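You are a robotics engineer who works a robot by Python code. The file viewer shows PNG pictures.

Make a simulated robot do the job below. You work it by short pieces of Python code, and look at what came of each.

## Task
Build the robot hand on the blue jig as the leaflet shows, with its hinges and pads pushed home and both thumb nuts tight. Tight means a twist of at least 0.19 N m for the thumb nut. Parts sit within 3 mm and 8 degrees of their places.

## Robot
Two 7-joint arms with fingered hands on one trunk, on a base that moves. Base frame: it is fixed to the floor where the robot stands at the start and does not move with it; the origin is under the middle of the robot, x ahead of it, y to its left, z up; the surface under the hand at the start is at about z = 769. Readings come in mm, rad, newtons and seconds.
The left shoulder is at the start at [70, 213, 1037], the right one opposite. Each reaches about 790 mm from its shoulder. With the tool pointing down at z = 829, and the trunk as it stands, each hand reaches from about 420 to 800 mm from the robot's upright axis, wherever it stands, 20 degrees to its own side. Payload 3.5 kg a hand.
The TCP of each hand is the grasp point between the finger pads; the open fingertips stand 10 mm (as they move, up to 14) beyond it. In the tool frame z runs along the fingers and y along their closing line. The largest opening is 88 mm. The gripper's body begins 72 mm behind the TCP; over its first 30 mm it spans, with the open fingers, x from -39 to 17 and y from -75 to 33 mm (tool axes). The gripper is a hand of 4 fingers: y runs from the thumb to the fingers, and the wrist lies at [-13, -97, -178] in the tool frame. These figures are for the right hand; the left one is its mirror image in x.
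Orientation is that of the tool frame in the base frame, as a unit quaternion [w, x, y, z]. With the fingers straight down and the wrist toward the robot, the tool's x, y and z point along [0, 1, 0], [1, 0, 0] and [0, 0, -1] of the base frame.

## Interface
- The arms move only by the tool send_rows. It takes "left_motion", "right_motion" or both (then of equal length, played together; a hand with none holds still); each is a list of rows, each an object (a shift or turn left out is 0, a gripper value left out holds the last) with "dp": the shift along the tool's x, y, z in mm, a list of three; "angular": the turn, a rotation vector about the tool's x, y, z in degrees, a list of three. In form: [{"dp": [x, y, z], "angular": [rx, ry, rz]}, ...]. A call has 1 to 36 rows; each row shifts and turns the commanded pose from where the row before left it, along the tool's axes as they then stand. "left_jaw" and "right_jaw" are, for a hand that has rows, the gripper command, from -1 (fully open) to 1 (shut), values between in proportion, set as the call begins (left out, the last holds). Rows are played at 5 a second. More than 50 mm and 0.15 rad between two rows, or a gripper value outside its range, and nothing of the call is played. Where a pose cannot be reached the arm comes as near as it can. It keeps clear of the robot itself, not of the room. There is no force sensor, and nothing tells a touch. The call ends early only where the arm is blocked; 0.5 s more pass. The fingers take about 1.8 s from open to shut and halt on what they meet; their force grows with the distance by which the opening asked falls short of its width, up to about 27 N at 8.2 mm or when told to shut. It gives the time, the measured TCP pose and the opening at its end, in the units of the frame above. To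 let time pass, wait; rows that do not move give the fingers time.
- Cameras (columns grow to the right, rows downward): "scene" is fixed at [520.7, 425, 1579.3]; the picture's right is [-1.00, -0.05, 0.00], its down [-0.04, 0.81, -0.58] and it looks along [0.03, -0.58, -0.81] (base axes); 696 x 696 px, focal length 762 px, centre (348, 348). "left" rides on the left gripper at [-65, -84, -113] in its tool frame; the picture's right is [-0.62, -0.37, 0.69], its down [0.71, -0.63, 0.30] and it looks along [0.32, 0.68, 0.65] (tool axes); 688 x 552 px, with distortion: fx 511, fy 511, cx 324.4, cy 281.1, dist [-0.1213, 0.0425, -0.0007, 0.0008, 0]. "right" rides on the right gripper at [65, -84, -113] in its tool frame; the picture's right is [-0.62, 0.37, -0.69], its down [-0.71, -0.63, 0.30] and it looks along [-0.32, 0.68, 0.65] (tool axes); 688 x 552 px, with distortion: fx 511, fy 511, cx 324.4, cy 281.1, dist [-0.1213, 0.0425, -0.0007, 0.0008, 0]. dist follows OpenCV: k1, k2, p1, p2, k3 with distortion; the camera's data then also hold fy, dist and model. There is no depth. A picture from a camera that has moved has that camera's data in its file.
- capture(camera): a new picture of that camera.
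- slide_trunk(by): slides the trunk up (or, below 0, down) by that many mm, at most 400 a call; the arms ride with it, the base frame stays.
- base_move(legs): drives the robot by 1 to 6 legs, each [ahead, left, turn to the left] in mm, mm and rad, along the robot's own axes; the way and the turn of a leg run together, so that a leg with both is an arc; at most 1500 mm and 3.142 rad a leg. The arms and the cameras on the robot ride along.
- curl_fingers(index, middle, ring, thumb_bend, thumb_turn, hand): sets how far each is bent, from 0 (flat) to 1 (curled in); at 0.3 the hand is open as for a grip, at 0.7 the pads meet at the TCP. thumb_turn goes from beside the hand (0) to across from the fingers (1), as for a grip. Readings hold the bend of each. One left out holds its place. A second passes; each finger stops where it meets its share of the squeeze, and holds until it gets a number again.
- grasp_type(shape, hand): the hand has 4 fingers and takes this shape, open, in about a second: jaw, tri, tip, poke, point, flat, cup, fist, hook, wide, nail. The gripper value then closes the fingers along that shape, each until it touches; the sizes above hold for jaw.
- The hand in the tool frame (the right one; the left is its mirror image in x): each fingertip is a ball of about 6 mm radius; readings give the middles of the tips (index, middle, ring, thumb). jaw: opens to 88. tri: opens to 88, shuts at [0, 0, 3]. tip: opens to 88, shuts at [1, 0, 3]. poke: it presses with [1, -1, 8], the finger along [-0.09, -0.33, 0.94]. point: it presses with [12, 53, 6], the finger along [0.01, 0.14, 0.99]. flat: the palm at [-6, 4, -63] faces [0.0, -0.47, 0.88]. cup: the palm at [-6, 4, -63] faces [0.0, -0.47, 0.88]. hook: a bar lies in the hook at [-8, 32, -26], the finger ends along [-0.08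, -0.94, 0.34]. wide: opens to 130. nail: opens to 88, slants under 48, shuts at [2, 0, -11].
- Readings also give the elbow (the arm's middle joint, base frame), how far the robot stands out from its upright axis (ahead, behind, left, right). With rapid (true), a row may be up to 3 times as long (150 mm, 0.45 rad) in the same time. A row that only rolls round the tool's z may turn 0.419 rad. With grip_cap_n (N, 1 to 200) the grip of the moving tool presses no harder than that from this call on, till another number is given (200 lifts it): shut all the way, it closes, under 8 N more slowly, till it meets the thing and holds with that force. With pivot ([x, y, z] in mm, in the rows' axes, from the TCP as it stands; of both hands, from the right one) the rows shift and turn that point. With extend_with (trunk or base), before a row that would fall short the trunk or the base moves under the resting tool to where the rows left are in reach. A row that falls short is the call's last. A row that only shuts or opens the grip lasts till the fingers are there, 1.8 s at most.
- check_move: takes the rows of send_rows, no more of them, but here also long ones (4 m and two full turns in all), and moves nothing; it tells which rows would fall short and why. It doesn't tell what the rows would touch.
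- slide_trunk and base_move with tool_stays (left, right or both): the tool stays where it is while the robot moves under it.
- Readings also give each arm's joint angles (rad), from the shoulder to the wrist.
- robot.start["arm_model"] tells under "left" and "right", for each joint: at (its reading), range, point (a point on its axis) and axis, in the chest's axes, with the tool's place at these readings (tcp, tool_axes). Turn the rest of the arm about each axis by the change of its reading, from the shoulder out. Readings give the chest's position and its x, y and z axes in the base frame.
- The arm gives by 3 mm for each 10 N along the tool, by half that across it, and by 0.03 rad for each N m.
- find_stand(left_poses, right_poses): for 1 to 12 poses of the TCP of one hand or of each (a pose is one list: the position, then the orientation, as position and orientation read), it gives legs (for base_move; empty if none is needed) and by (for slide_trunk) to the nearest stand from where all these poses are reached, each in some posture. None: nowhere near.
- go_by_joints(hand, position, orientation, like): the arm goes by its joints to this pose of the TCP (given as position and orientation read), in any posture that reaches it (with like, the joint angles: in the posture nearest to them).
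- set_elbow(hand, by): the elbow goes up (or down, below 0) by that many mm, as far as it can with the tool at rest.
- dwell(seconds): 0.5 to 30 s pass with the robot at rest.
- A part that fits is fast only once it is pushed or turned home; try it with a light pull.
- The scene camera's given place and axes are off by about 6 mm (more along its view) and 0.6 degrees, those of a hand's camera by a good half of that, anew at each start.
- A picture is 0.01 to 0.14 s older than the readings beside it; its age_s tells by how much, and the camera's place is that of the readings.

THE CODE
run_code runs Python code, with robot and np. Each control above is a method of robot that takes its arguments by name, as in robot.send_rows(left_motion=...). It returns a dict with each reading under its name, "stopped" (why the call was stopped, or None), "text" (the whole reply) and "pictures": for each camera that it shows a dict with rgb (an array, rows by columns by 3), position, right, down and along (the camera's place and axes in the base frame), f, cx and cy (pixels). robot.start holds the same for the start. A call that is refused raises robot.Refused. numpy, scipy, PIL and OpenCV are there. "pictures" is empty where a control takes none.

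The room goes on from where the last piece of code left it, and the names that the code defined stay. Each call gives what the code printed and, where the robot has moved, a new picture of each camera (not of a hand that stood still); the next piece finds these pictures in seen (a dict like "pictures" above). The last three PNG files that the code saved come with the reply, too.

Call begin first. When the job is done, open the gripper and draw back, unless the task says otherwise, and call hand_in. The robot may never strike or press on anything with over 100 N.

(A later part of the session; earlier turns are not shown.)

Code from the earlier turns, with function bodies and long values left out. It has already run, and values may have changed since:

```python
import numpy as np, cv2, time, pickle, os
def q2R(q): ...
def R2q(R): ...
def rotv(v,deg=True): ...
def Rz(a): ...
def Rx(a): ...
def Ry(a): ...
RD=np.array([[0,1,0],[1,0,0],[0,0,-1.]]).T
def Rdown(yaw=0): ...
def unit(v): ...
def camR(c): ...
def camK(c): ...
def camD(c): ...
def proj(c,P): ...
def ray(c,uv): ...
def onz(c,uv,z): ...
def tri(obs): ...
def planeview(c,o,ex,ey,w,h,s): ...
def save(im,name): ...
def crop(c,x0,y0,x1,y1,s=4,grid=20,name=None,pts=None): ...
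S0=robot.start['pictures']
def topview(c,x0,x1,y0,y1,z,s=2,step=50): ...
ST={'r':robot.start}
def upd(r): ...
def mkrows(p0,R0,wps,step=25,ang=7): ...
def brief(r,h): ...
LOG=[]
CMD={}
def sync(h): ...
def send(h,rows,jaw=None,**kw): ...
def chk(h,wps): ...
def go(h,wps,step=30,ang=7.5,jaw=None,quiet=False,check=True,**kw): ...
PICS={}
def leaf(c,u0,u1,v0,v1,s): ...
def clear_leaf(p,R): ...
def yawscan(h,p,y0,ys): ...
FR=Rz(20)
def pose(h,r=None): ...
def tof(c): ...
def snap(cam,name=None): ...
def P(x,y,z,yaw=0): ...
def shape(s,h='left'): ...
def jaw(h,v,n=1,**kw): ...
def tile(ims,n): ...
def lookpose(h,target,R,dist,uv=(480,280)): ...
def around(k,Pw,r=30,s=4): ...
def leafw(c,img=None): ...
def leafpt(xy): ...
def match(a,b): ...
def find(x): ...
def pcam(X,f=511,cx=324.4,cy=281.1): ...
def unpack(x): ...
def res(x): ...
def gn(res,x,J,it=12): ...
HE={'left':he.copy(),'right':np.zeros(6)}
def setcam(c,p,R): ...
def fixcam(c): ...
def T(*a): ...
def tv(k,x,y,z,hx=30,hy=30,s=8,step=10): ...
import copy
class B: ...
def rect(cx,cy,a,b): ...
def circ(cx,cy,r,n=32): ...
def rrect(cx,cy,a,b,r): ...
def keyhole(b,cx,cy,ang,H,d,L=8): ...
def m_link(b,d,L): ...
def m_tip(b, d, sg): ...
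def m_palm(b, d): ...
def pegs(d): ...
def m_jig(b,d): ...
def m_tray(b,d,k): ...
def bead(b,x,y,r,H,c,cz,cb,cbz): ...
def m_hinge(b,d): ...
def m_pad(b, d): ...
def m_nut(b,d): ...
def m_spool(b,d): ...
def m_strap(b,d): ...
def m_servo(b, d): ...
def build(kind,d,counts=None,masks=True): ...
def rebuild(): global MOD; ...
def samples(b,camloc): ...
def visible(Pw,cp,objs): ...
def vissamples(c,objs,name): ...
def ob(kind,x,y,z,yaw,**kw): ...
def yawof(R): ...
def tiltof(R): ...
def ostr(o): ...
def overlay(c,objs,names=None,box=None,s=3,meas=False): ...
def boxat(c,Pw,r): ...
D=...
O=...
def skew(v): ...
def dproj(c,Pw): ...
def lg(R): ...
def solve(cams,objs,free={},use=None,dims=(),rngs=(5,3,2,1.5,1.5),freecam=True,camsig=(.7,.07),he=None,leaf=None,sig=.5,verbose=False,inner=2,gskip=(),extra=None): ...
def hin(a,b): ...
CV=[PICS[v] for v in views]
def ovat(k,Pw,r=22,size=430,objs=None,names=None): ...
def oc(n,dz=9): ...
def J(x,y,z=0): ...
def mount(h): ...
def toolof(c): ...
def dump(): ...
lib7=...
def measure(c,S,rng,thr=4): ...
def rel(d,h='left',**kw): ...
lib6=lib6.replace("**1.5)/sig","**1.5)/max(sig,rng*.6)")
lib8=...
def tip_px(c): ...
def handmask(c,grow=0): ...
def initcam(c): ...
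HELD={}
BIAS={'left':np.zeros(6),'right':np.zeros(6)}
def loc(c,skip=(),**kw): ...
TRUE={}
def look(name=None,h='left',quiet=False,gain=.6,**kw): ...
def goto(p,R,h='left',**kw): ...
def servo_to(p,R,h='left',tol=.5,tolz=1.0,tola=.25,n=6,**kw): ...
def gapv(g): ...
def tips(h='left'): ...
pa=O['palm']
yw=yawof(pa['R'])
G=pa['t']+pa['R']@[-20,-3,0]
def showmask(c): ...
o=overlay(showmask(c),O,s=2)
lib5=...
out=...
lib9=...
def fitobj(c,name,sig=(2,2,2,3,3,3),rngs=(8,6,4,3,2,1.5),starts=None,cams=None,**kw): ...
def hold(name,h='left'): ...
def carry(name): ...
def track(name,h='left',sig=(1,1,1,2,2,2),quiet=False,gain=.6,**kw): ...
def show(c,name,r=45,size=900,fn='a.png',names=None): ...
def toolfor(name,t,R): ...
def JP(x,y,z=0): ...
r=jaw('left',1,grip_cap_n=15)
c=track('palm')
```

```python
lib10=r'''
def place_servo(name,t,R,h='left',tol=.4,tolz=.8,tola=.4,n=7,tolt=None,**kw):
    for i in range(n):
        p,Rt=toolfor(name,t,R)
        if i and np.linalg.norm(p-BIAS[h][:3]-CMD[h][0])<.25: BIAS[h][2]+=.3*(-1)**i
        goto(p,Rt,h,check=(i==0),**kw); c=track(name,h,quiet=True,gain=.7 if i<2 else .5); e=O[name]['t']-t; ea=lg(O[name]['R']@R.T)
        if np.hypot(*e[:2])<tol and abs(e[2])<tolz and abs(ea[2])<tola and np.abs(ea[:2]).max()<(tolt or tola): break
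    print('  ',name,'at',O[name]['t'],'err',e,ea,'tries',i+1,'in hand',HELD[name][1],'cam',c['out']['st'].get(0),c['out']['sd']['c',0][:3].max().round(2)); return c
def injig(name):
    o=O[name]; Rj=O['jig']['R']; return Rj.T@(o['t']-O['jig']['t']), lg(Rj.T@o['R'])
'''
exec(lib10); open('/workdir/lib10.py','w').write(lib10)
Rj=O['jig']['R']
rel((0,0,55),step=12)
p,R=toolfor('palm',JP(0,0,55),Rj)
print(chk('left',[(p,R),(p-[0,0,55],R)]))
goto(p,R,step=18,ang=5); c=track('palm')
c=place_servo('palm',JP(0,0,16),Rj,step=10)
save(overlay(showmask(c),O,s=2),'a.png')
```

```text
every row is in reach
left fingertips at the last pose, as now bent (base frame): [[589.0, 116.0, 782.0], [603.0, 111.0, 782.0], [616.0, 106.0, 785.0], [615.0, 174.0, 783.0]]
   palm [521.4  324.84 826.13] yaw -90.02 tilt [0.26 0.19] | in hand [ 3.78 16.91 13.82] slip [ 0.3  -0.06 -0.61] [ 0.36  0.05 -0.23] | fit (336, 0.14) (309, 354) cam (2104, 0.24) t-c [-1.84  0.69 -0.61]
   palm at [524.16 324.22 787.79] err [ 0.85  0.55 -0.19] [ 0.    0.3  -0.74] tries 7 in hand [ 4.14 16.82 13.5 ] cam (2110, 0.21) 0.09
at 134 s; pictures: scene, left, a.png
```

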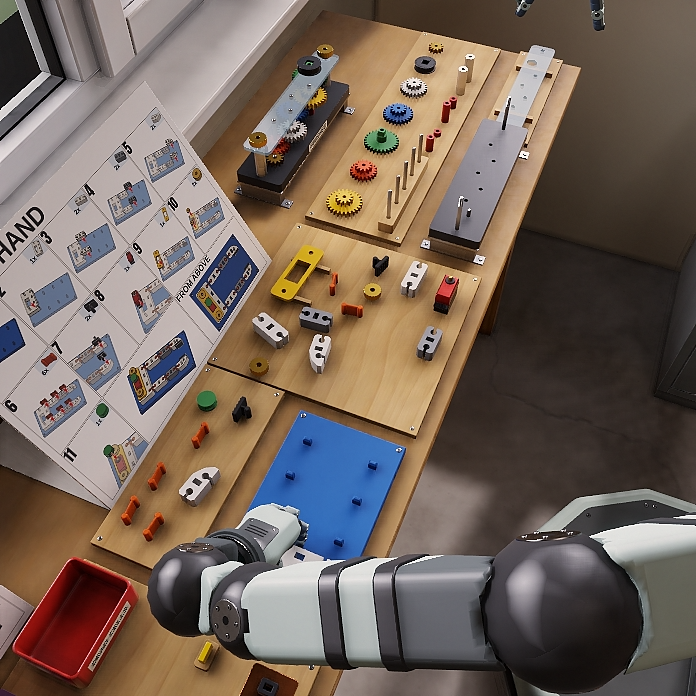

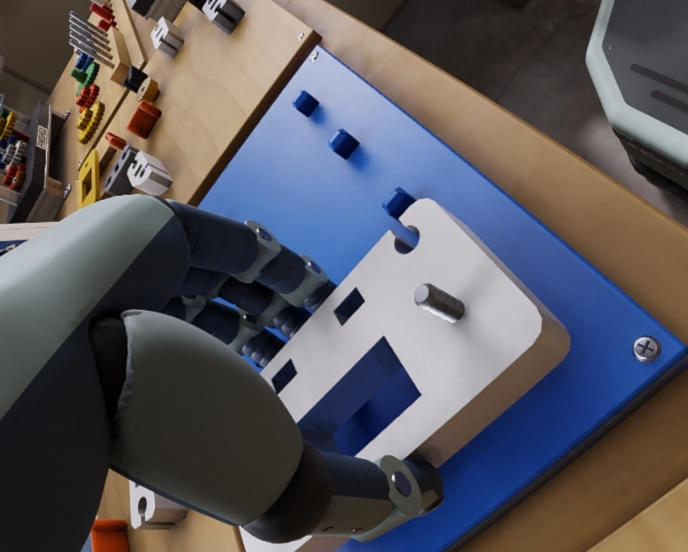

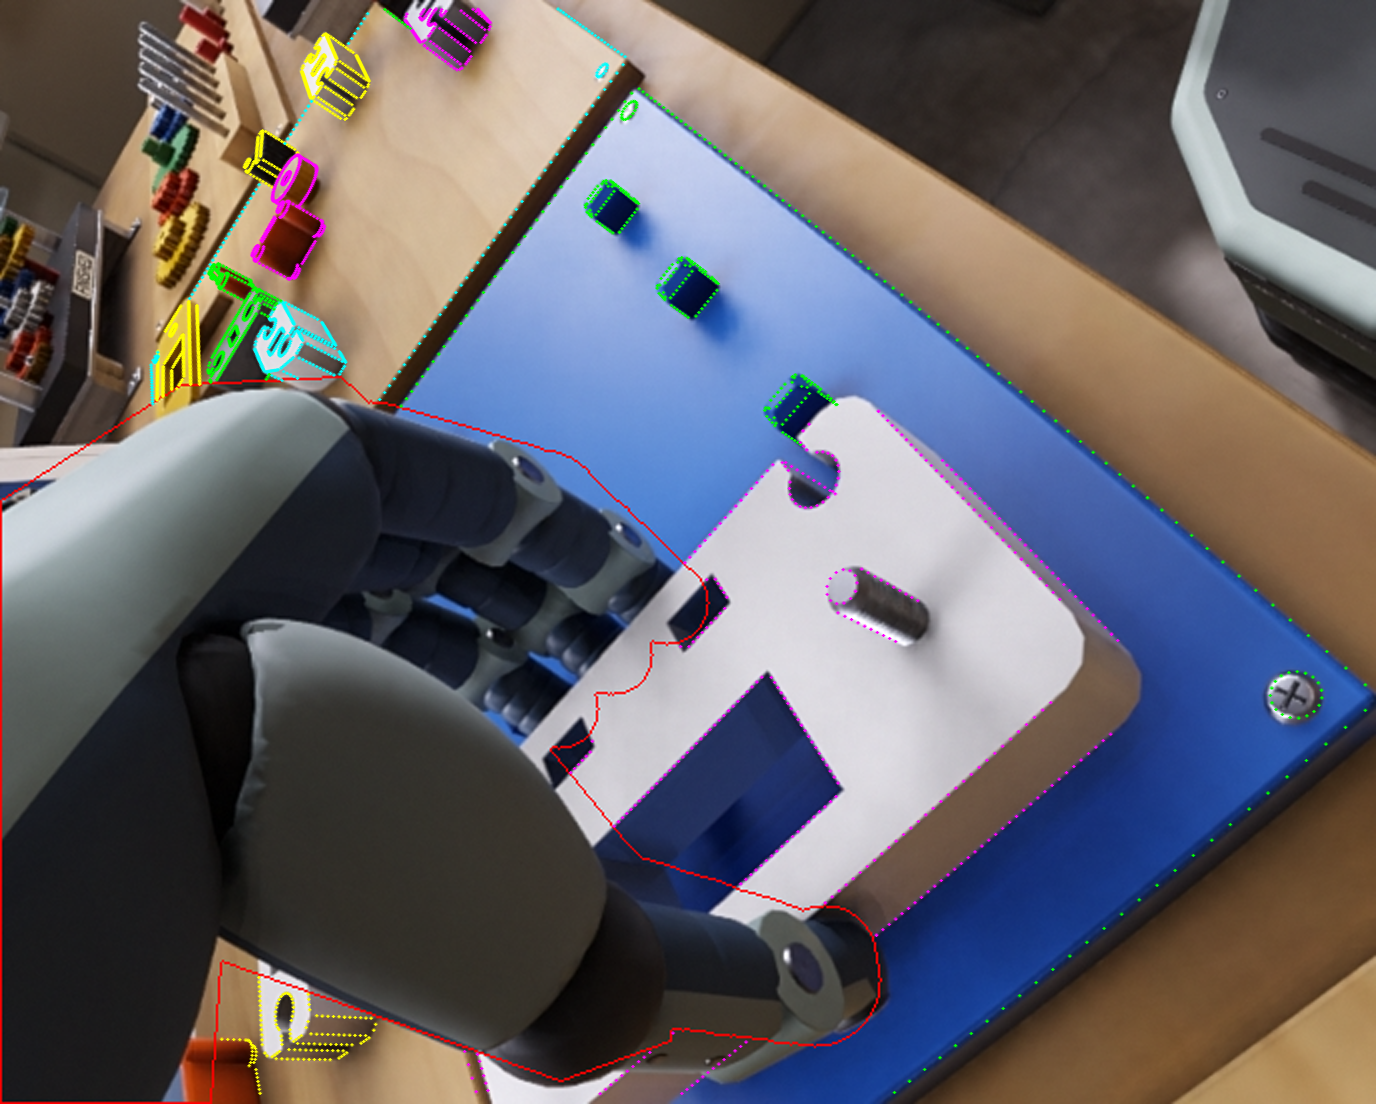

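```python
for i in range(4):
    p,Rt=toolfor('palm',JP(0,0,16),Rj); goto(p,Rt,check=False); c=track('palm',quiet=True,gain=.5)
    print(injig('palm'),'bias',BIAS['left'],'t-c',TRUE['left'][0]-CMD['left'][0],lg(TRUE['left'][1]@CMD['left'][1].T),'inhand',HELD['palm'][1],lg(HELD['palm'][2]@RD),tips()[3])
```

```text
(array([ 0.3 ,  0.87, 15.83]), array([-0.19,  0.02, -0.42])) bias [-0.29  0.28 -1.15  0.07  0.25  0.09] t-c [ 0.16  0.14 -1.22] [0.08 0.34 0.05] inhand [ 4.2  16.82 13.51] [0.16 0.77 0.  ] [ -0.1 -32.9   1.9]
(array([-0.04, -0.65, 15.89]), array([0.24, 0.22, 0.22])) bias [-0.68  0.26 -1.18  0.18  0.13  0.21] t-c [-1.07  0.24 -1.21] [0.29 0.   0.32] inhand [ 4.2  16.82 13.51] [0.16 0.76 0.01] [ -0.1 -32.9   1.9]
(array([ 0.09, -0.15, 15.66]), array([0.19, 0.19, 0.2 ])) bias [-0.8   0.18 -1.33  0.28  0.03  0.31] t-c [-0.92  0.11 -1.48] [ 0.37 -0.07  0.41] inhand [ 4.2  16.82 13.51] [0.16 0.76 0.02] [ -0.1 -32.9   1.9]
(array([ 0.01, -0.09, 16.37]), array([-0.13, -0.51,  0.18])) bias [-0.86  0.23 -1.21  0.02  0.09  0.4 ] t-c [-0.92  0.28 -1.09] [-0.23  0.16  0.49] inhand [ 4.2  16.83 13.52] [0.16 0.76 0.01] [ -0.1 -32.9   1.9]
at 135 s; pictures: scene
```

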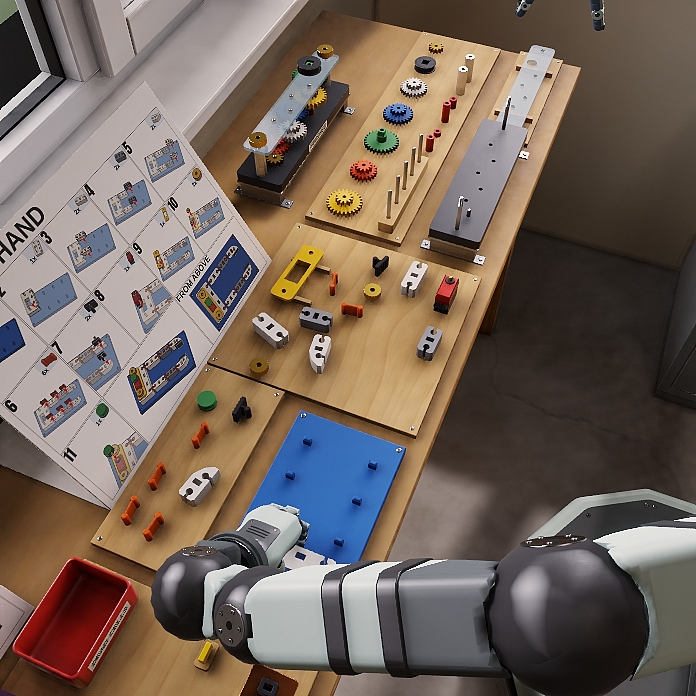

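```python
lib10=r'''
def place_servo(name,t,R,h='left',tol=.4,tolz=.8,tola=.4,n=8,tolt=.6,**kw):
    t=np.array(t,float); rot=True
    for i in range(n):
        if rot: p,Rt=toolfor(name,t,R); goto(p,Rt,h,check=(i==0),**kw)
        else: shift_to(name,t,h)
        c=track(name,h,quiet=True,gain=.7 if i<2 else .5); e=O[name]['t']-t; ea=lg(O[name]['R']@R.T)
        rot=not(abs(ea[2])<tola and np.abs(ea[:2]).max()<tolt)
        if np.hypot(*e[:2])<tol and abs(e[2])<tolz and not rot: break
    print('  ',name,'at',O[name]['t'],'err',e,ea,'tries',i+1,'in hand',HELD[name][1],'cam',c['out']['st'].get(0),c['out']['sd']['c',0][:3].max().round(2)); return c
def shift_to(name,t,h='left',**kw):
    p=np.array(t,float)-TRUE[h][1]@HELD[name][1]-BIAS[h][:3]
    if np.linalg.norm(p-CMD[h][0])<.2: p=p+[0,0,.25]
    return go(h,(p,CMD[h][1]),quiet=True,check=False,**kw)
def servo_to(p,R,h='left',tol=.5,tolz=1.0,tola=.4,n=6,**kw):
    p=np.array(p,float); rot=h not in TRUE or np.abs(lg(TRUE[h][1]@R.T)).max()>tola or np.abs(lg(CMD[h][1]@R.T)).max()>1.5
    for i in range(n):
        if rot: goto(p,R,h,check=(i==0),**kw)
        else:
            q=p-BIAS[h][:3]
            if np.linalg.norm(q-CMD[h][0])<.2: q=q+[0,0,.25]
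            go(h,(q,CMD[h][1]),quiet=True,check=(i==0),**kw)
        c=look(h=h,quiet=True,gain=.7 if i<2 else .5); e=TRUE[h][0]-p; ea=lg(TRUE[h][1]@R.T); rot=np.abs(ea).max()>tola
        if np.hypot(*e[:2])<tol and abs(e[2])<tolz and not rot: break
    print('  at',TRUE[h][0],'err',e,ea,'tries',i+1,'n',c['out']['st'].get(0)); return c
def injig(name):
    o=O[name]; Rj=O['jig']['R']; return Rj.T@(o['t']-O['jig']['t']), lg(Rj.T@o['R'])
def lower(name,tgt,zs,h='left',maxslip=.9,step=2.5,**kw):
    """tgt: world seat position; zs heights above it. stops when the part lags or slips"""
    h0=HELD[name]; off=TRUE[h][1]@h0[1]; b=BIAS[h].copy()
    for z in zs:
        go(h,(np.array(tgt)+[0,0,z]-off-b[:3],CMD[h][1]),quiet=True,check=False,step=step)
        c=track(name,h,quiet=True,gain=0,**kw); e=O[name]['t']-tgt; sl=TRUE[h][1]@(HELD[name][1]-h0[1]); sa=TRUE[h][1]@lg(HELD[name][2]@h0[2].T)
        print('   z',z,'part-seat',e,'ang',lg(O[name]['R']@Rz(-yawof(O[name]['R'])))[:2],round(yawof(O[name]['R']),2),'slip',sl,sa,'arm',TRUE[h][0]-CMD[h][0]-b[:3])
        if e[2]-max(z,0)>maxslip+.7: print('   LAGS'); return c,False
    return c,True
'''
exec(lib10); open('/workdir/lib10.py','w').write(lib10)
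c,ok=lower('palm',JP(0,0,0),[12,9,6,3,0.5,-0.5])
print(injig('palm')); show(c,'palm',70,800)
```

```text
z 12 part-seat [-0.86 -1.74 12.04] ang [-0.47  0.09] -89.16 slip [0.   0.01 0.01] [0.01 0.   0.01] arm [-0.88 -1.76  0.04]
   z 9 part-seat [-0.65  0.27  9.25] ang [-0.5  -0.14] -89.25 slip [0.16 0.04 0.06] [ 0.03 -0.25 -0.03] arm [-0.82  0.24  0.19]
   z 6 part-seat [-0.14 -0.57  6.73] ang [-0.73  0.61] -88.63 slip [-0.07 -0.01  0.14] [-0.22  0.47  0.56] arm [-0.07 -0.56  0.59]
   z 3 part-seat [ 0.1  -0.02  3.89] ang [-0.82  0.9 ] -88.77 slip [-0.18 -0.09  0.11] [-0.28  0.8   0.47] arm [0.29 0.08 0.77]
   z 0.5 part-seat [ 0.95 -0.32  0.68] ang [-0.7   0.33] -89.14 slip [ 0.1  -0.08  0.07] [-0.16  0.15  0.23] arm [ 0.91 -0.22  0.11]
   z -0.5 part-seat [ 0.91 -0.32  0.69] ang [-0.7   0.35] -89.17 slip [ 0.06 -0.12  0.06] [-0.18  0.19  0.19] arm [ 0.9  -0.18  1.13]
(array([0.33, 0.91, 0.69]), array([-0.36, -0.7 ,  0.23]))
at 140 s; pictures: scene, left, a.png
```

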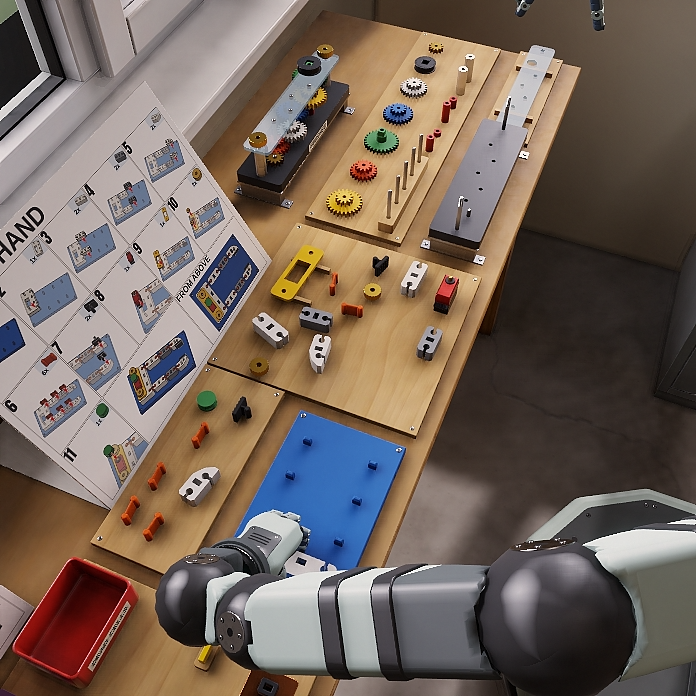

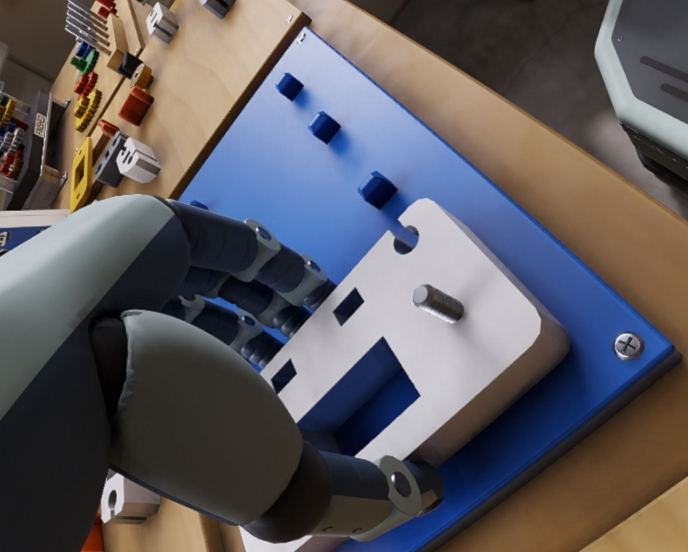

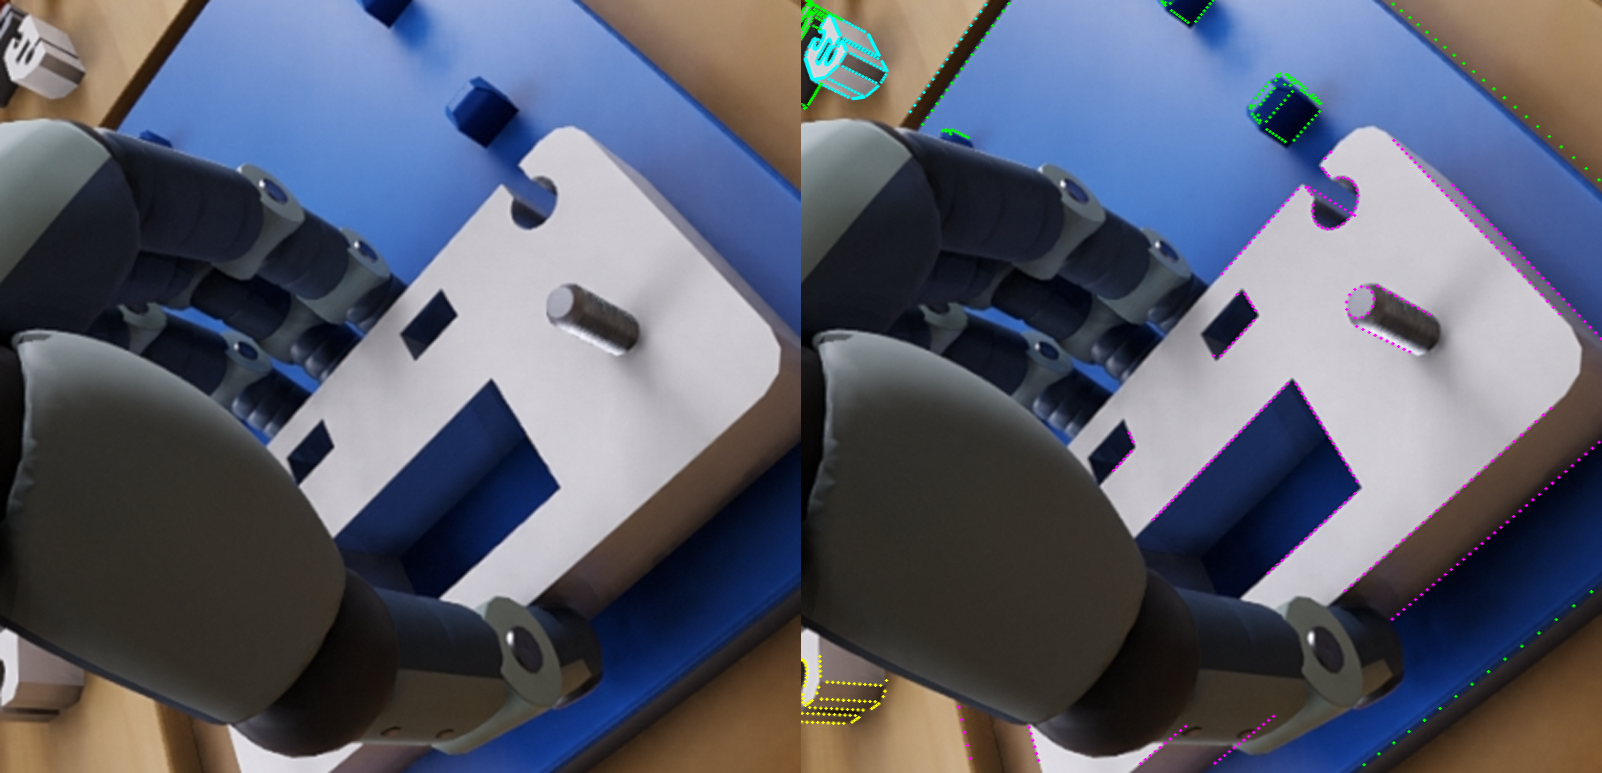

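```python
r=jaw('left',gapv(70)); print(r['left_finger_gap'])
del HELD['palm']
c1=look(skip=['palm']); fitobj(c1,'palm',(1,1,1,1,1,1)); print(injig('palm'))
rel((0,0,40),step=10)
c2=look(skip=['palm']); fitobj(c2,'palm',(1,1,1,1,1,1)); print(injig('palm'))
goto(*P(500,320,830,-30)); c3=look(skip=['palm']); fitobj(c3,'palm',(1,1,1,1,1,1)); print(injig('palm'))
goto(*P(490,330,835,10)); c4=look(skip=['palm']); fitobj(c4,'palm',(1,1,1,1,1,1)); print(injig('palm'))
out=solve([c1,c2,c3,c4],O,{'palm':[1,1,1,1,1,1]},rngs=(3,2,1.5)); print(injig('palm'),out['st'])
save(np.hstack([overlay(c1,O,box=(270,0,688,552),s=2),overlay(c4,O,box=(270,0,688,552),s=2)]),'a.png')
```

```text
70.3
  true [519.4  340.92 785.24] true-cmd [-0.55  0.56 -0.83 -0.23  0.17  0.5 ] n (1952, 0.21) sd 0.09
(array([-0.04,  0.1 , -0.06]), array([ 0.04, -0.02,  0.27]))
  true [518.8 341.2 826.1] true-cmd [-1.14  0.83  0.02 -0.18  0.17  0.51] n (2267, 0.21) sd 0.1
(array([-0.19,  0.08,  0.16]), array([0.01, 0.02, 0.25]))
  true [500.14 319.72 829.55] true-cmd [-0.81  0.39 -0.83 -0.12  0.27  0.27] n (1220, 0.19) sd 0.15
(array([-0.05, -0.09,  0.25]), array([-0.06, -0.12,  0.23]))
  true [491.51 328.48 834.64] true-cmd [ 0.64 -1.02 -1.01 -0.22 -0.01  0.46] n (1036, 0.17) sd 0.17
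(array([-0.  , -0.09,  0.19]), array([-0.01,  0.01,  0.27]))
(array([-0.09,  0.07,  0.02]), array([ 0.03, -0.02,  0.25])) {'jig': (1669, 0.22), 0: (2324, 0.19), 'palm': (1774, 0.1), 'tipN': (481, 0.17), 'tipF': (437, 0.1), 'g1': (304, 0.19), 'g2': (288, 0.17), 'w2': (509, 0.17), 'h5': (125, 0.44), 'h6': (202, 0.46), 'p2': (168, 0.42), 'n2': (216, 0.2), 'strap': (596, 0.25), 'trayA': (273, 0.12), 'trayB': (336, 0.3), 1: (2727, 0.19), 'h3': (170, 0.29), 'servo': (37, 0.41), 2: (1588, 0.17), 'h4': (127, 0.24), 'p1': (140, 0.29), 'n1': (22, 0.31), 'spool': (150, 0.11), 3: (1594, 0.14), 'h2': (93, 0.21), 'h1': (116, 0.19)}
at 146 s; pictures: scene, left, a.png
```

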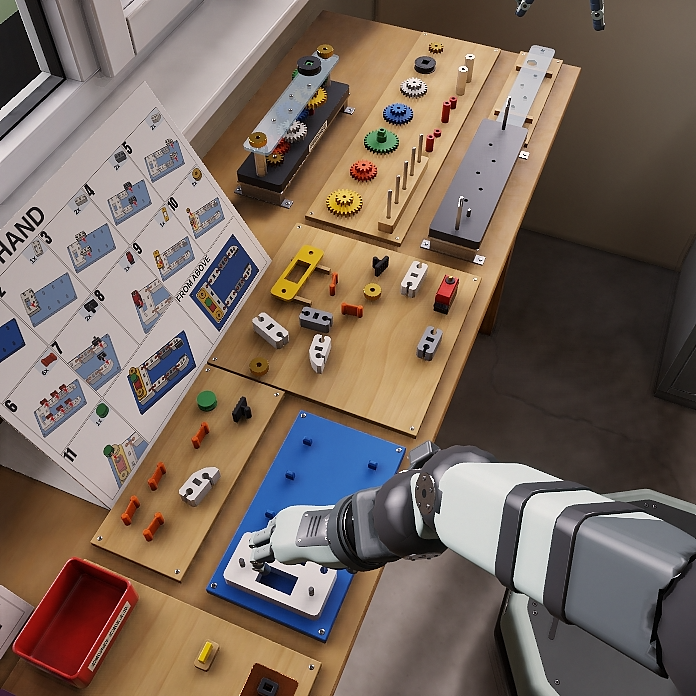

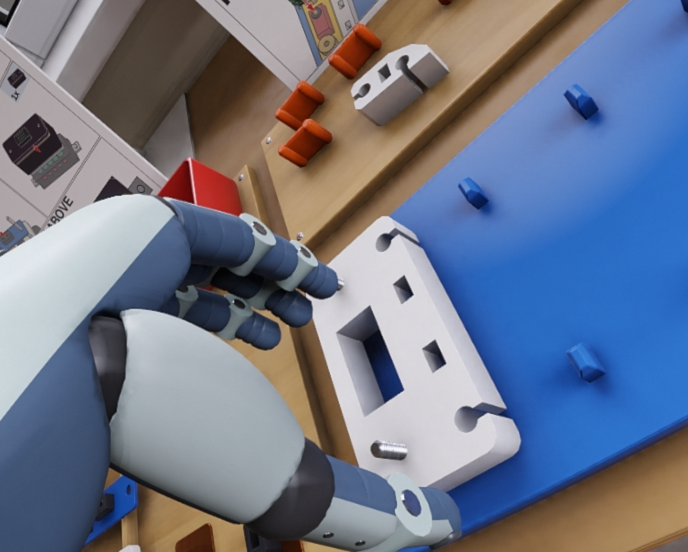

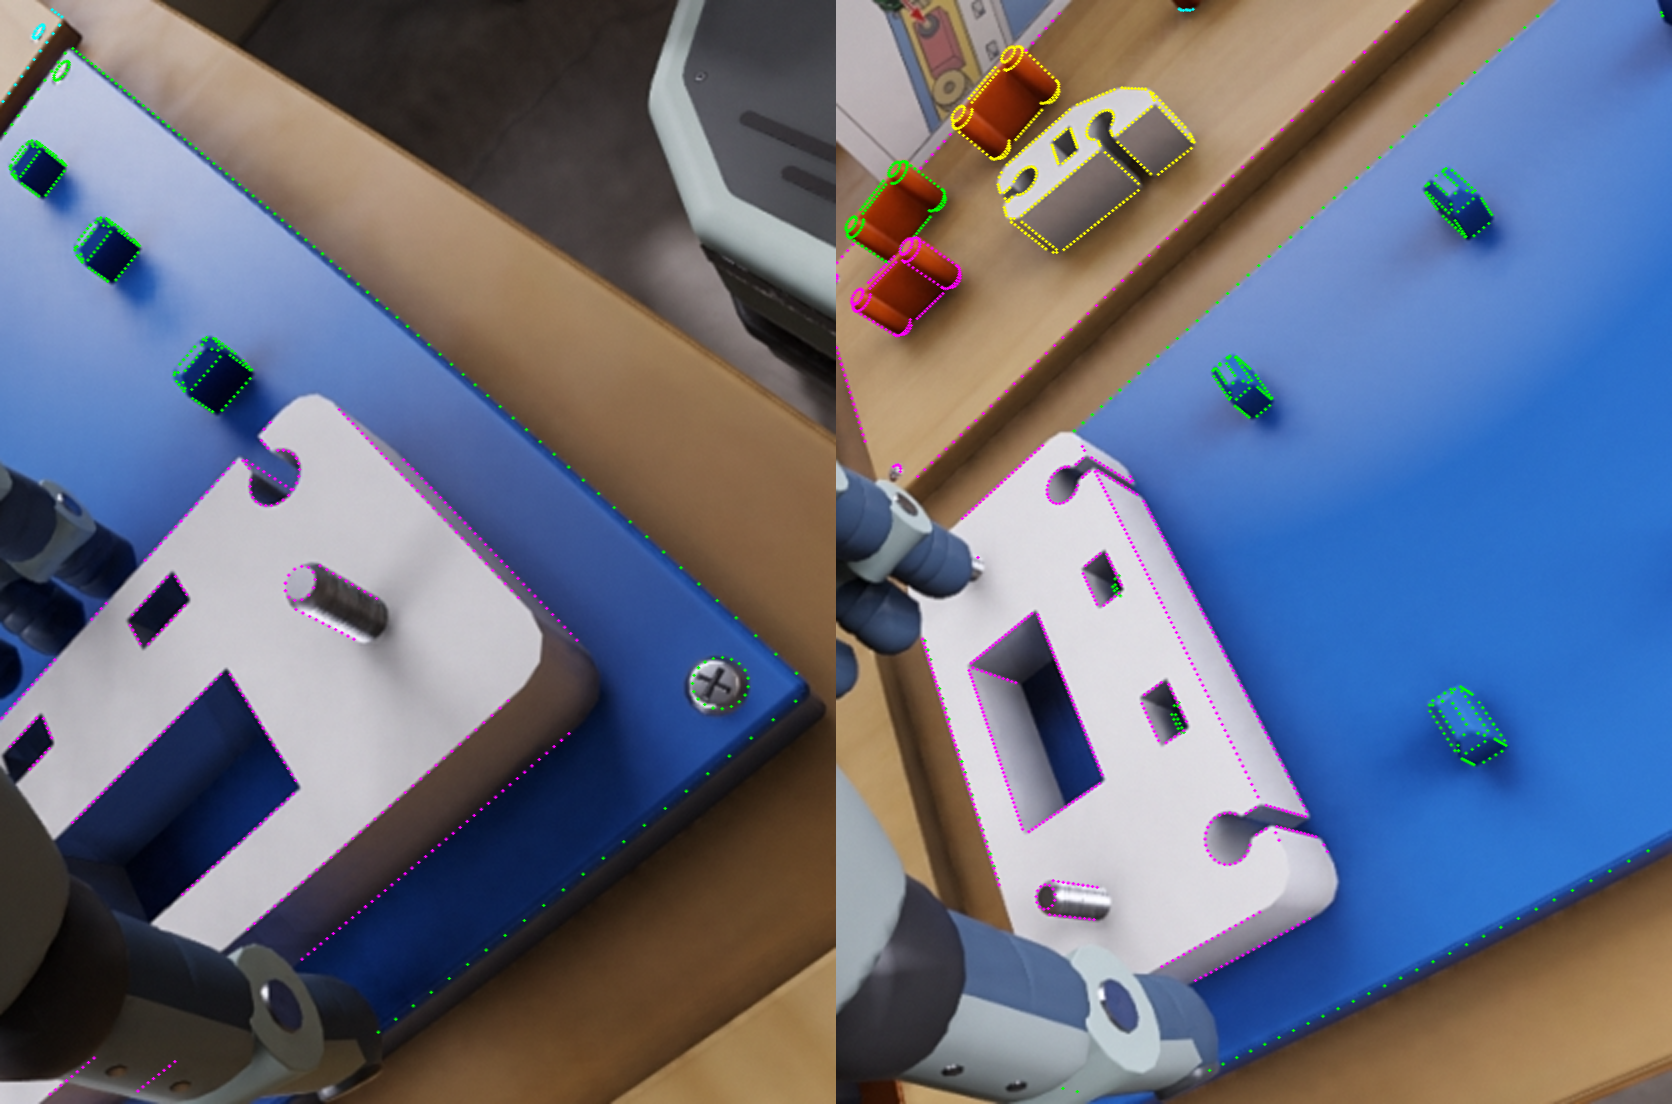

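```python
O['palm']['R']=Rz(yawof(O['palm']['R'])); dump()
def side(c,x=0,s=4):
    t,M=mount('left'); cc=setcam(dict(c),t,M)
    o=planeview(cc,[x,0,-30],[0,1,0],[0,0,1],140,110,s)
    for y in range(-60,61,20): cv2.line(o,(int((y+70)*s),0),(int((y+70)*s),o.shape[0]),(255,255,0),1); cv2.putText(o,str(y),(int((y+70)*s)+2,12),0,.4,(255,255,0),1)
    for z in range(-80,21,20): cv2.line(o,(0,int((z+85)*s)),(o.shape[1],int((z+85)*s)),(255,255,0),1); cv2.putText(o,str(z),(2,int((z+85)*s)-2),0,.4,(255,255,0),1)
    return o
save(tile([side(PICS['sh_'+k],-2) for k in ['tip_0.5','nail_0.4','nail_1','tri_0.5','poke_None','tip_-1']],3),'a.png')
def reach(p,yaws,h='left',via=None):
    for y in yaws:
        y0=yawof(CMD[h][1]@RD.T); n=int(abs(y-y0)//40)+1; p=np.array(p,float); up=np.r_[p[:2],840]
        wps=[(CMD[h][0]+(up-CMD[h][0])*i/n,Rdown(y0+(y-y0)*i/n)) for i in range(1,n+1)]+[(p,Rdown(y))]
        t=chk(h,wps); print(p,y,'ok' if t.startswith('every') else t.split('\n')[0][28:330])
reach([682.5,49,782],[68.5,-111.5]); reach([634.6,8.4,782],[94.4,-85.6]); reach([481,181,785],[180,-180]);reach([608,56,782],[8,-172]); reach([539,-112,782],[-1.5]); reach([481,-14,782],[-1.5])
```

```text
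[682.5  49.  782. ] 68.5 row 7, 8 (row 7: the arm would meet the robot's body; short by 33.0 mm and 0.105 rad; no clear posture reaches the last pose from here; it does with the base 100.0 mm ahead and 0.0 to the left; it does with the tool turned by [-0.349, -0.401, 0.0] rad about the base axes; with extend_with the robot lo
[682.5  49.  782. ] -111.5 row 14, 15, 16, 18 (row 14: the arm is stretched; short by 20.0 mm and 0.122 rad; no clear posture reaches the last pose from here; it does with the base 200.0 mm ahead and 0.0 to the left; with extend_with the robot looks for a place from which the rows are in reach)
[634.6   8.4 782. ] 94.4 row 9, 10, 11, 12 (row 9: the arm would meet the robot's body; short by 21.0 mm and 0.087 rad; no clear posture reaches the last pose from here; it does with the base 141.0 mm ahead and -141.0 to the left; with extend_with the robot looks for a place from which the rows are in reach)
[634.6   8.4 782. ] -85.6 ok
[481. 181. 785.] 180 ok
[481. 181. 785.] -180 ok
[608.  56. 782.] 8 ok
[608.  56. 782.] -172 row 20, 21, 22, 23, 24, 25, 27 (row 20: the arm is stretched; short by 5.0 mm and 0.052 rad; no clear posture reaches the last pose from here; it does with the base 200.0 mm ahead and 0.0 to the left; with extend_with the robot looks for a place from which the rows are in reach)
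[ 539. -112.  782.] -1.5 ok
[481. -14. 782.] -1.5 ok
at 146 s; pictures: scene, a.png
```

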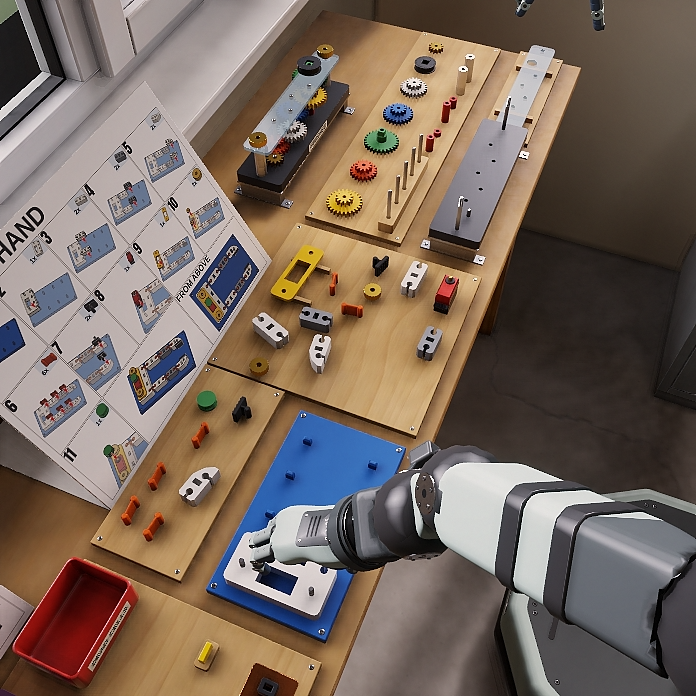

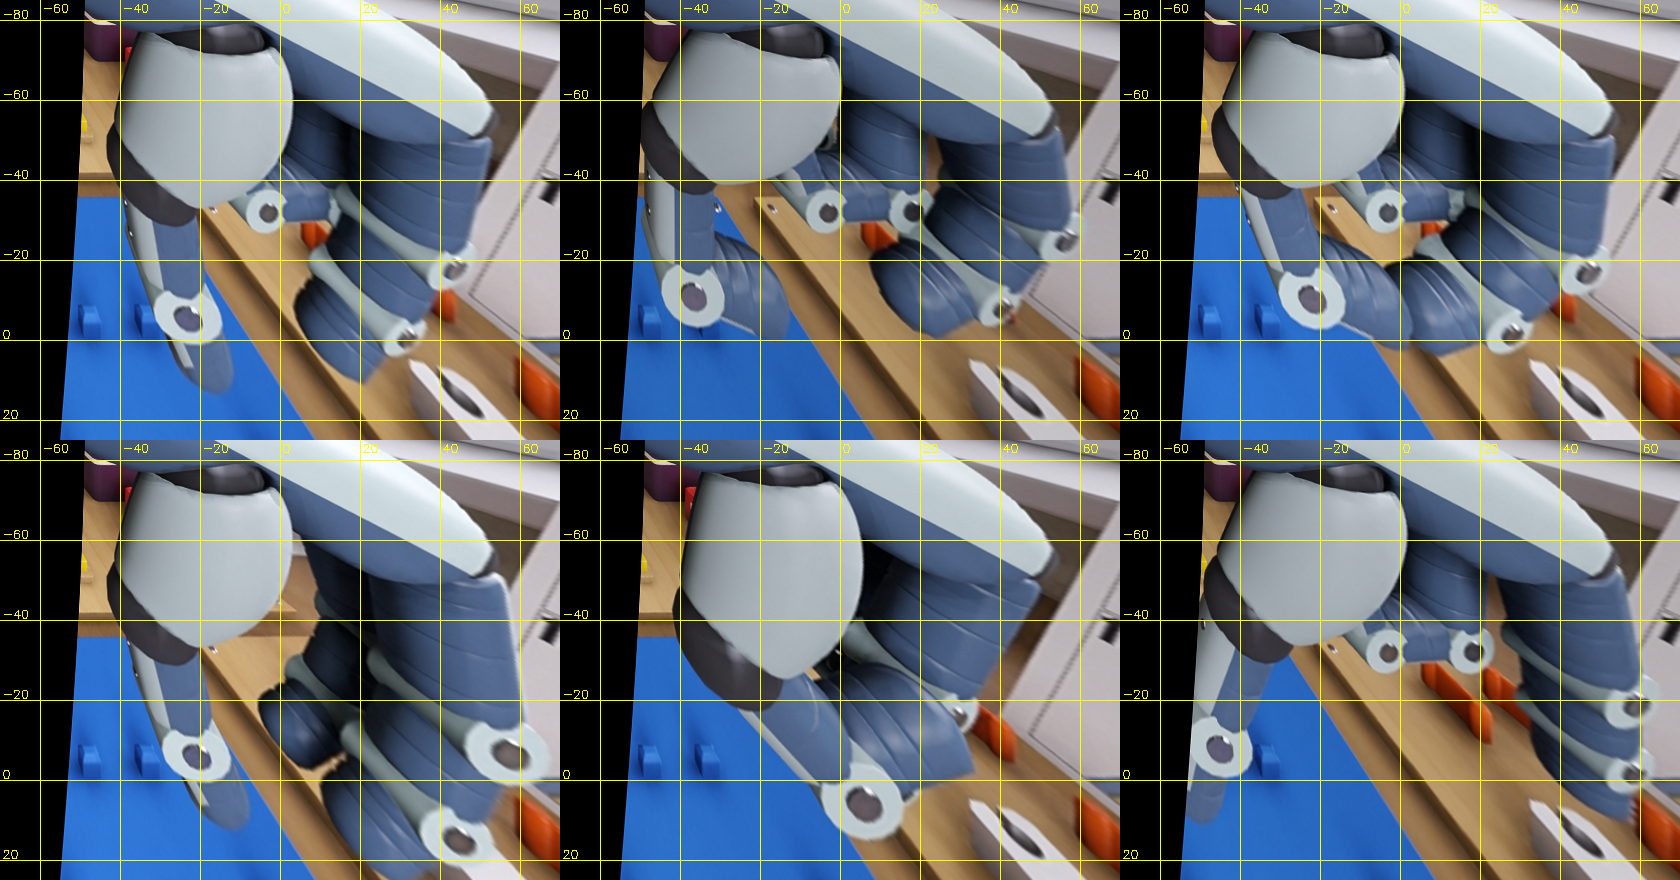

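```python
lib11=r'''
ZT=845
def travel(p,R,h='left',zt=None,**kw):
    """up, across (turning), and down to p"""
    zt=zt or ZT; p0,R0=CMD[h]; b=BIAS[h]; p=np.array(p,float)-b[:3]; R=rotv(-b[3:])@R; z=max(zt,p[2]); wps=[]
    if p0[2]<z-3: wps.append((np.r_[p0[:2],z],R0)); p0=wps[-1][0]
    y0=YAW[h]; y1=kw.pop('yaw',None)
    if y1 is None: y1=yawof(R@RD.T)
    n=int(abs(y1-y0)//60)+1; q=np.r_[p[:2],z]
    for i in range(1,n): wps.append((p0+(q-p0)*i/n,Rdown(y0+(y1-y0)*i/n)))
    wps.append((q,R))
    if p[2]<z-1: wps.append((p,R))
    r=go(h,wps,**{'quiet':True,'step':22,'ang':6,**kw}); YAW[h]=y1; return r
def opento(g,h='left',sh=None):
    if sh and ST['r'][h+'_shape']!=sh: shape(sh,h)
    r=jaw(h,gapv(g)); return r
def approach(name,local,z,yaw,gap,sh,h='left',zc=22,mid=None,tol=.6):
    o=O[name]; G=o['t']+o['R']@np.array([local[0],local[1],0.]); G[2]=z; R=Rdown(yaw)
    if CMD[h][0][2]<ZT-5: rel((0,0,ZT-CMD[h][0][2]),h,step=15)
    opento(gap,h,sh); T=tips(h); f=T[:2].mean(0) if sh=='tri' else T[0]; m=(f+T[3])/2 if mid is None else np.array(mid,float); m[2]=0
    print('  tips',T.tolist(),'gap',ST['r'][h+'_finger_gap']); G=G-R@m
    travel(G+[0,0,50],R,h,yaw=yaw); c=look(h=h,quiet=True,gain=1)
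    servo_to(G+[0,0,zc],R,h,tol=.8,step=12); c=servo_to(G,R,h,tol=tol,tolz=.8,step=6); return c
def grab(name,cap,h='left',lift=8,sig=(2,2,.5,2,2,4)):
    r=jaw(h,1,grip_cap_n=cap); print('  gap',r[h+'_finger_gap'],tips(h).tolist())
    hold(name,h); c=track(name,h,sig=sig,starts=[np.zeros(6),np.r_[TRUE[h][1][:,1]*1.8,0,0,0],np.r_[-TRUE[h][1][:,1]*1.8,0,0,0]])
    if lift: rel((0,0,lift),h,step=4); c=track(name,h)
    return c
def release(name,gap,h='left',up=35,sig=(1,1,1,2,2,2)):
    opento(gap,h); del HELD[name]
    c1=look(h=h,skip=[name],quiet=True); fitobj(c1,name,sig); print('  released',injig(name))
    rel((0,0,up),h,step=8); c2=look(h=h,skip=[name],quiet=True); out=fitobj(c2,name,sig); print('  after rising',injig(name),out['score']); return c2
'''
exec(lib11); open('/workdir/lib11.py','w').write(lib11)
YAW={'left':10,'right':0}
c=approach('w2',(0,0),783,yawof(O['w2']['R'])-90,32,'tri')
show(c,'w2',50,800)
```

```text
tips [[-6.4, 20.9, 3.0], [7.7, 21.1, 2.8], [21.4, -6.2, -47.1], [0.2, -22.2, 2.3]] gap 31.8
  at [ 538.98 -112.97  804.79] err [-0.49 -0.52 -0.21] [ 0.03  0.06 -0.07] tries 4 n (730, 0.14)
  at [ 539.02 -112.19  782.6 ] err [-0.45  0.26 -0.4 ] [-0.02  0.04 -0.07] tries 2 n (552, 0.18)
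at 160 s; pictures: scene, left, a.png
```

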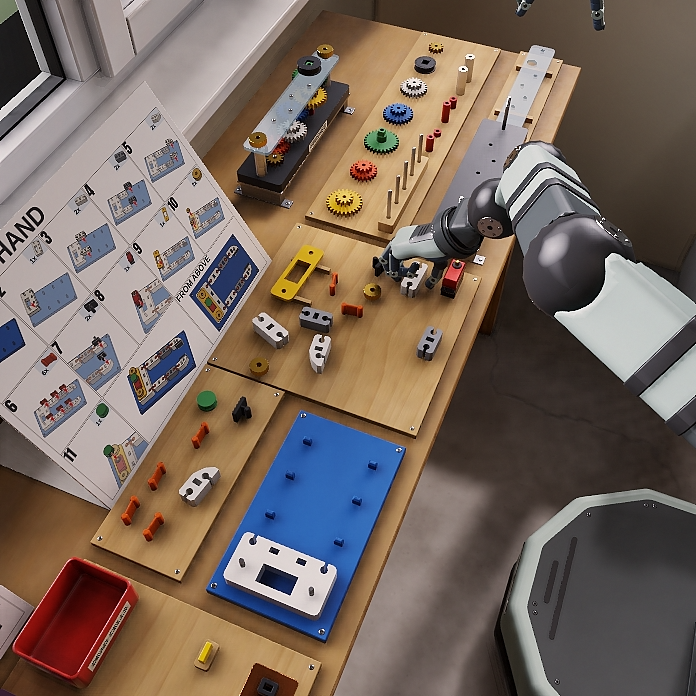

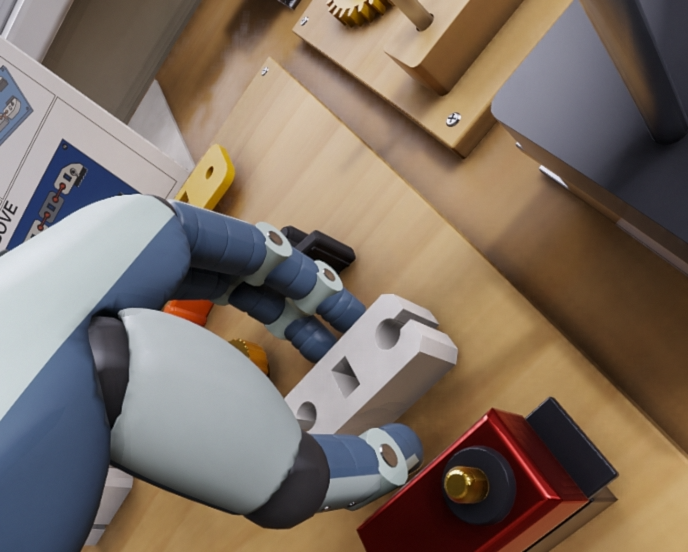

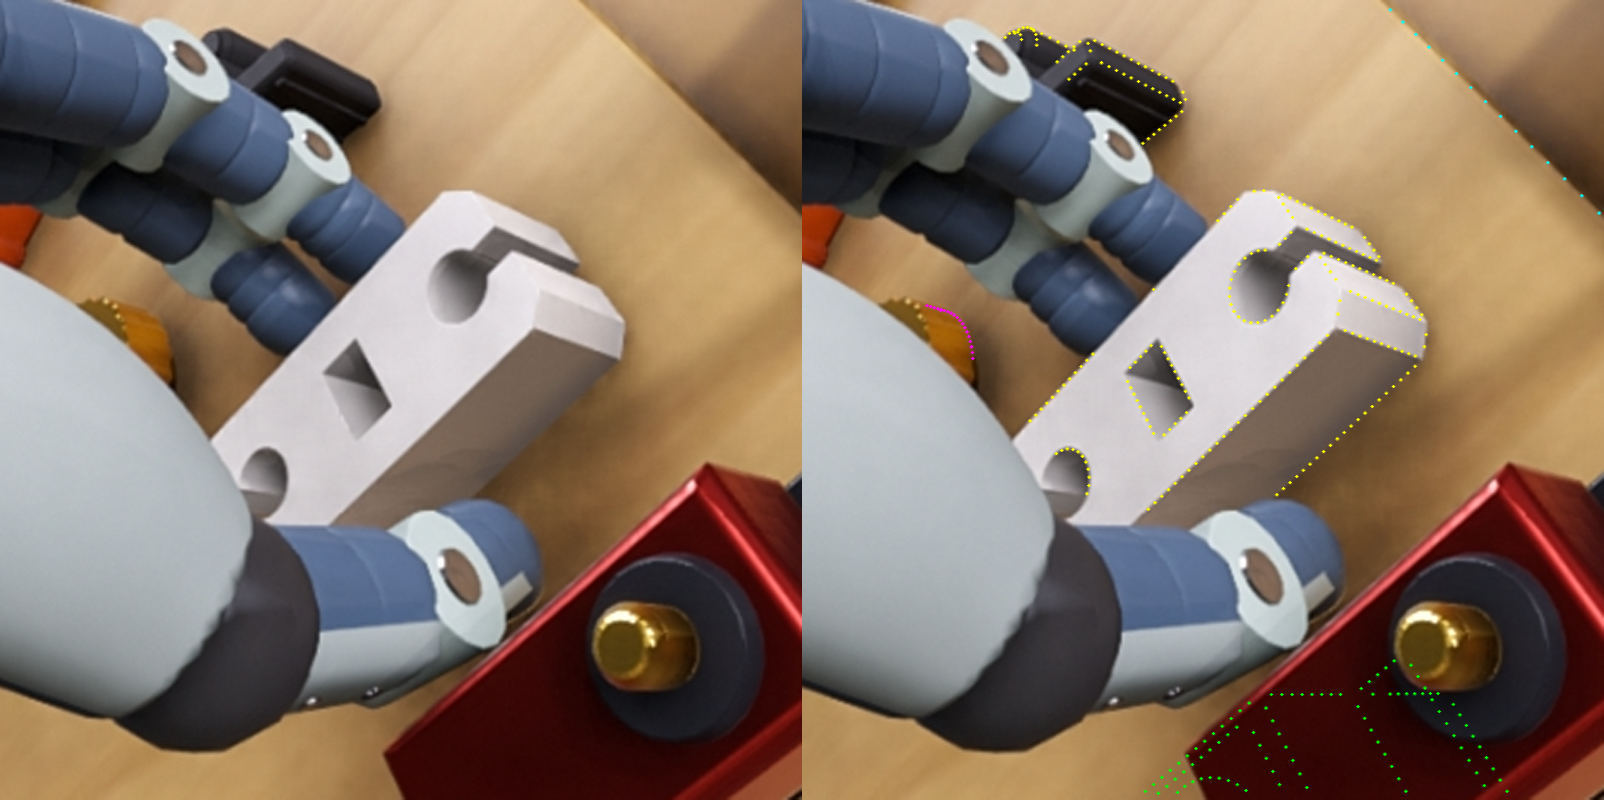

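```python
for h,cm,r in LOG[-10:]:
    p,R=pose('left',r); print(r['t'],cm[0],p-cm[0],lg(R@cm[1].T),r['stopped'],r['left_joint angles'],FR@np.array(r['left_elbow']))
print(onz(c,(461,484),813),onz(c,(493,408),802.5),onz(c,(358,529),802.5))
sc=snap('scene'); s0=tof(S0['scene'])
save(np.hstack([crop(s0,380,180,520,330,6),crop(sc,380,180,520,330,6)]),'a.png')
```

```text
144.2 [500.95 319.33 830.38] [ 0.33 -1.09 -0.98] [-0.16  0.16  0.26] None [2.566, 0.857, 0.138, 1.887, 0.215, -0.206, -1.194] [ 192.46  437.83 1183.5 ]
145.9 [490.87 329.5  835.65] [ 0.06 -2.68 -1.65] [-0.15 -0.03  0.45] None [2.599, 0.735, 0.213, 2.087, 0.545, 0.23, -0.396] [ 203.02  410.28 1212.3 ]
146.5 [490.87 329.5  845.  ] [-1.32 -1.8  -0.7 ] [-0.15 -0.03  0.38] None [2.632, 0.731, 0.209, 2.094, 0.559, 0.206, -0.394] [ 197.13  408.35 1217.1 ]
155.8 [ 539.43 -112.03  833.86] [-0.32 -0.25 -0.56] [-0.19  0.08  0.34] None [1.957, -0.298, 1.161, 1.21, 1.145, 0.119, -0.075] [ 326.4   107.84 1129.7 ]
156.9 [ 538.69 -111.48  805.99] [ 1.9  -0.48 -0.69] [-0.25 -0.01  0.34] None [1.904, -0.305, 1.119, 1.213, 1.108, 0.159, -0.061] [ 331.83  108.11 1117.1 ]
157.2 [ 537.88 -112.3   805.85] [ 2.5   0.06 -0.55] [-0.19  0.08  0.34] None [1.904, -0.305, 1.119, 1.213, 1.108, 0.159, -0.061] [ 331.83  104.92 1117.6 ]
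157.6 [ 537.11 -113.01  805.7 ] [ 1.98 -0.67  0.4 ] [-0.25 -0.01  0.34] None [1.904, -0.312, 1.121, 1.208, 1.11, 0.157, -0.059] [ 328.14  103.36 1116.3 ]
158.0 [ 536.98 -112.53  805.35] [ 1.02 -0.8  -0.55] [-0.19  0.08  0.34] None [1.904, -0.311, 1.119, 1.213, 1.11, 0.161, -0.058] [ 328.14  103.36 1116.3 ]
159.3 [ 537.22 -112.27  783.46] [-0.11  0.21 -1.46] [-0.25 -0.01  0.34] None [1.859, -0.319, 1.084, 1.208, 1.079, 0.192, -0.049] [ 332.02  100.31 1101.5 ]
159.7 [ 537.81 -112.38  784.36] [-0.1   0.43 -1.36] [-0.19  0.08  0.34] None [1.861, -0.319, 1.084, 1.204, 1.08, 0.19, -0.051] [ 332.02  100.31 1101.5 ]
[ 486.19 -136.68  813.  ] [ 496.61 -145.76  802.5 ] [ 496.45 -105.83  802.5 ]
at 160 s; pictures: a.png
```

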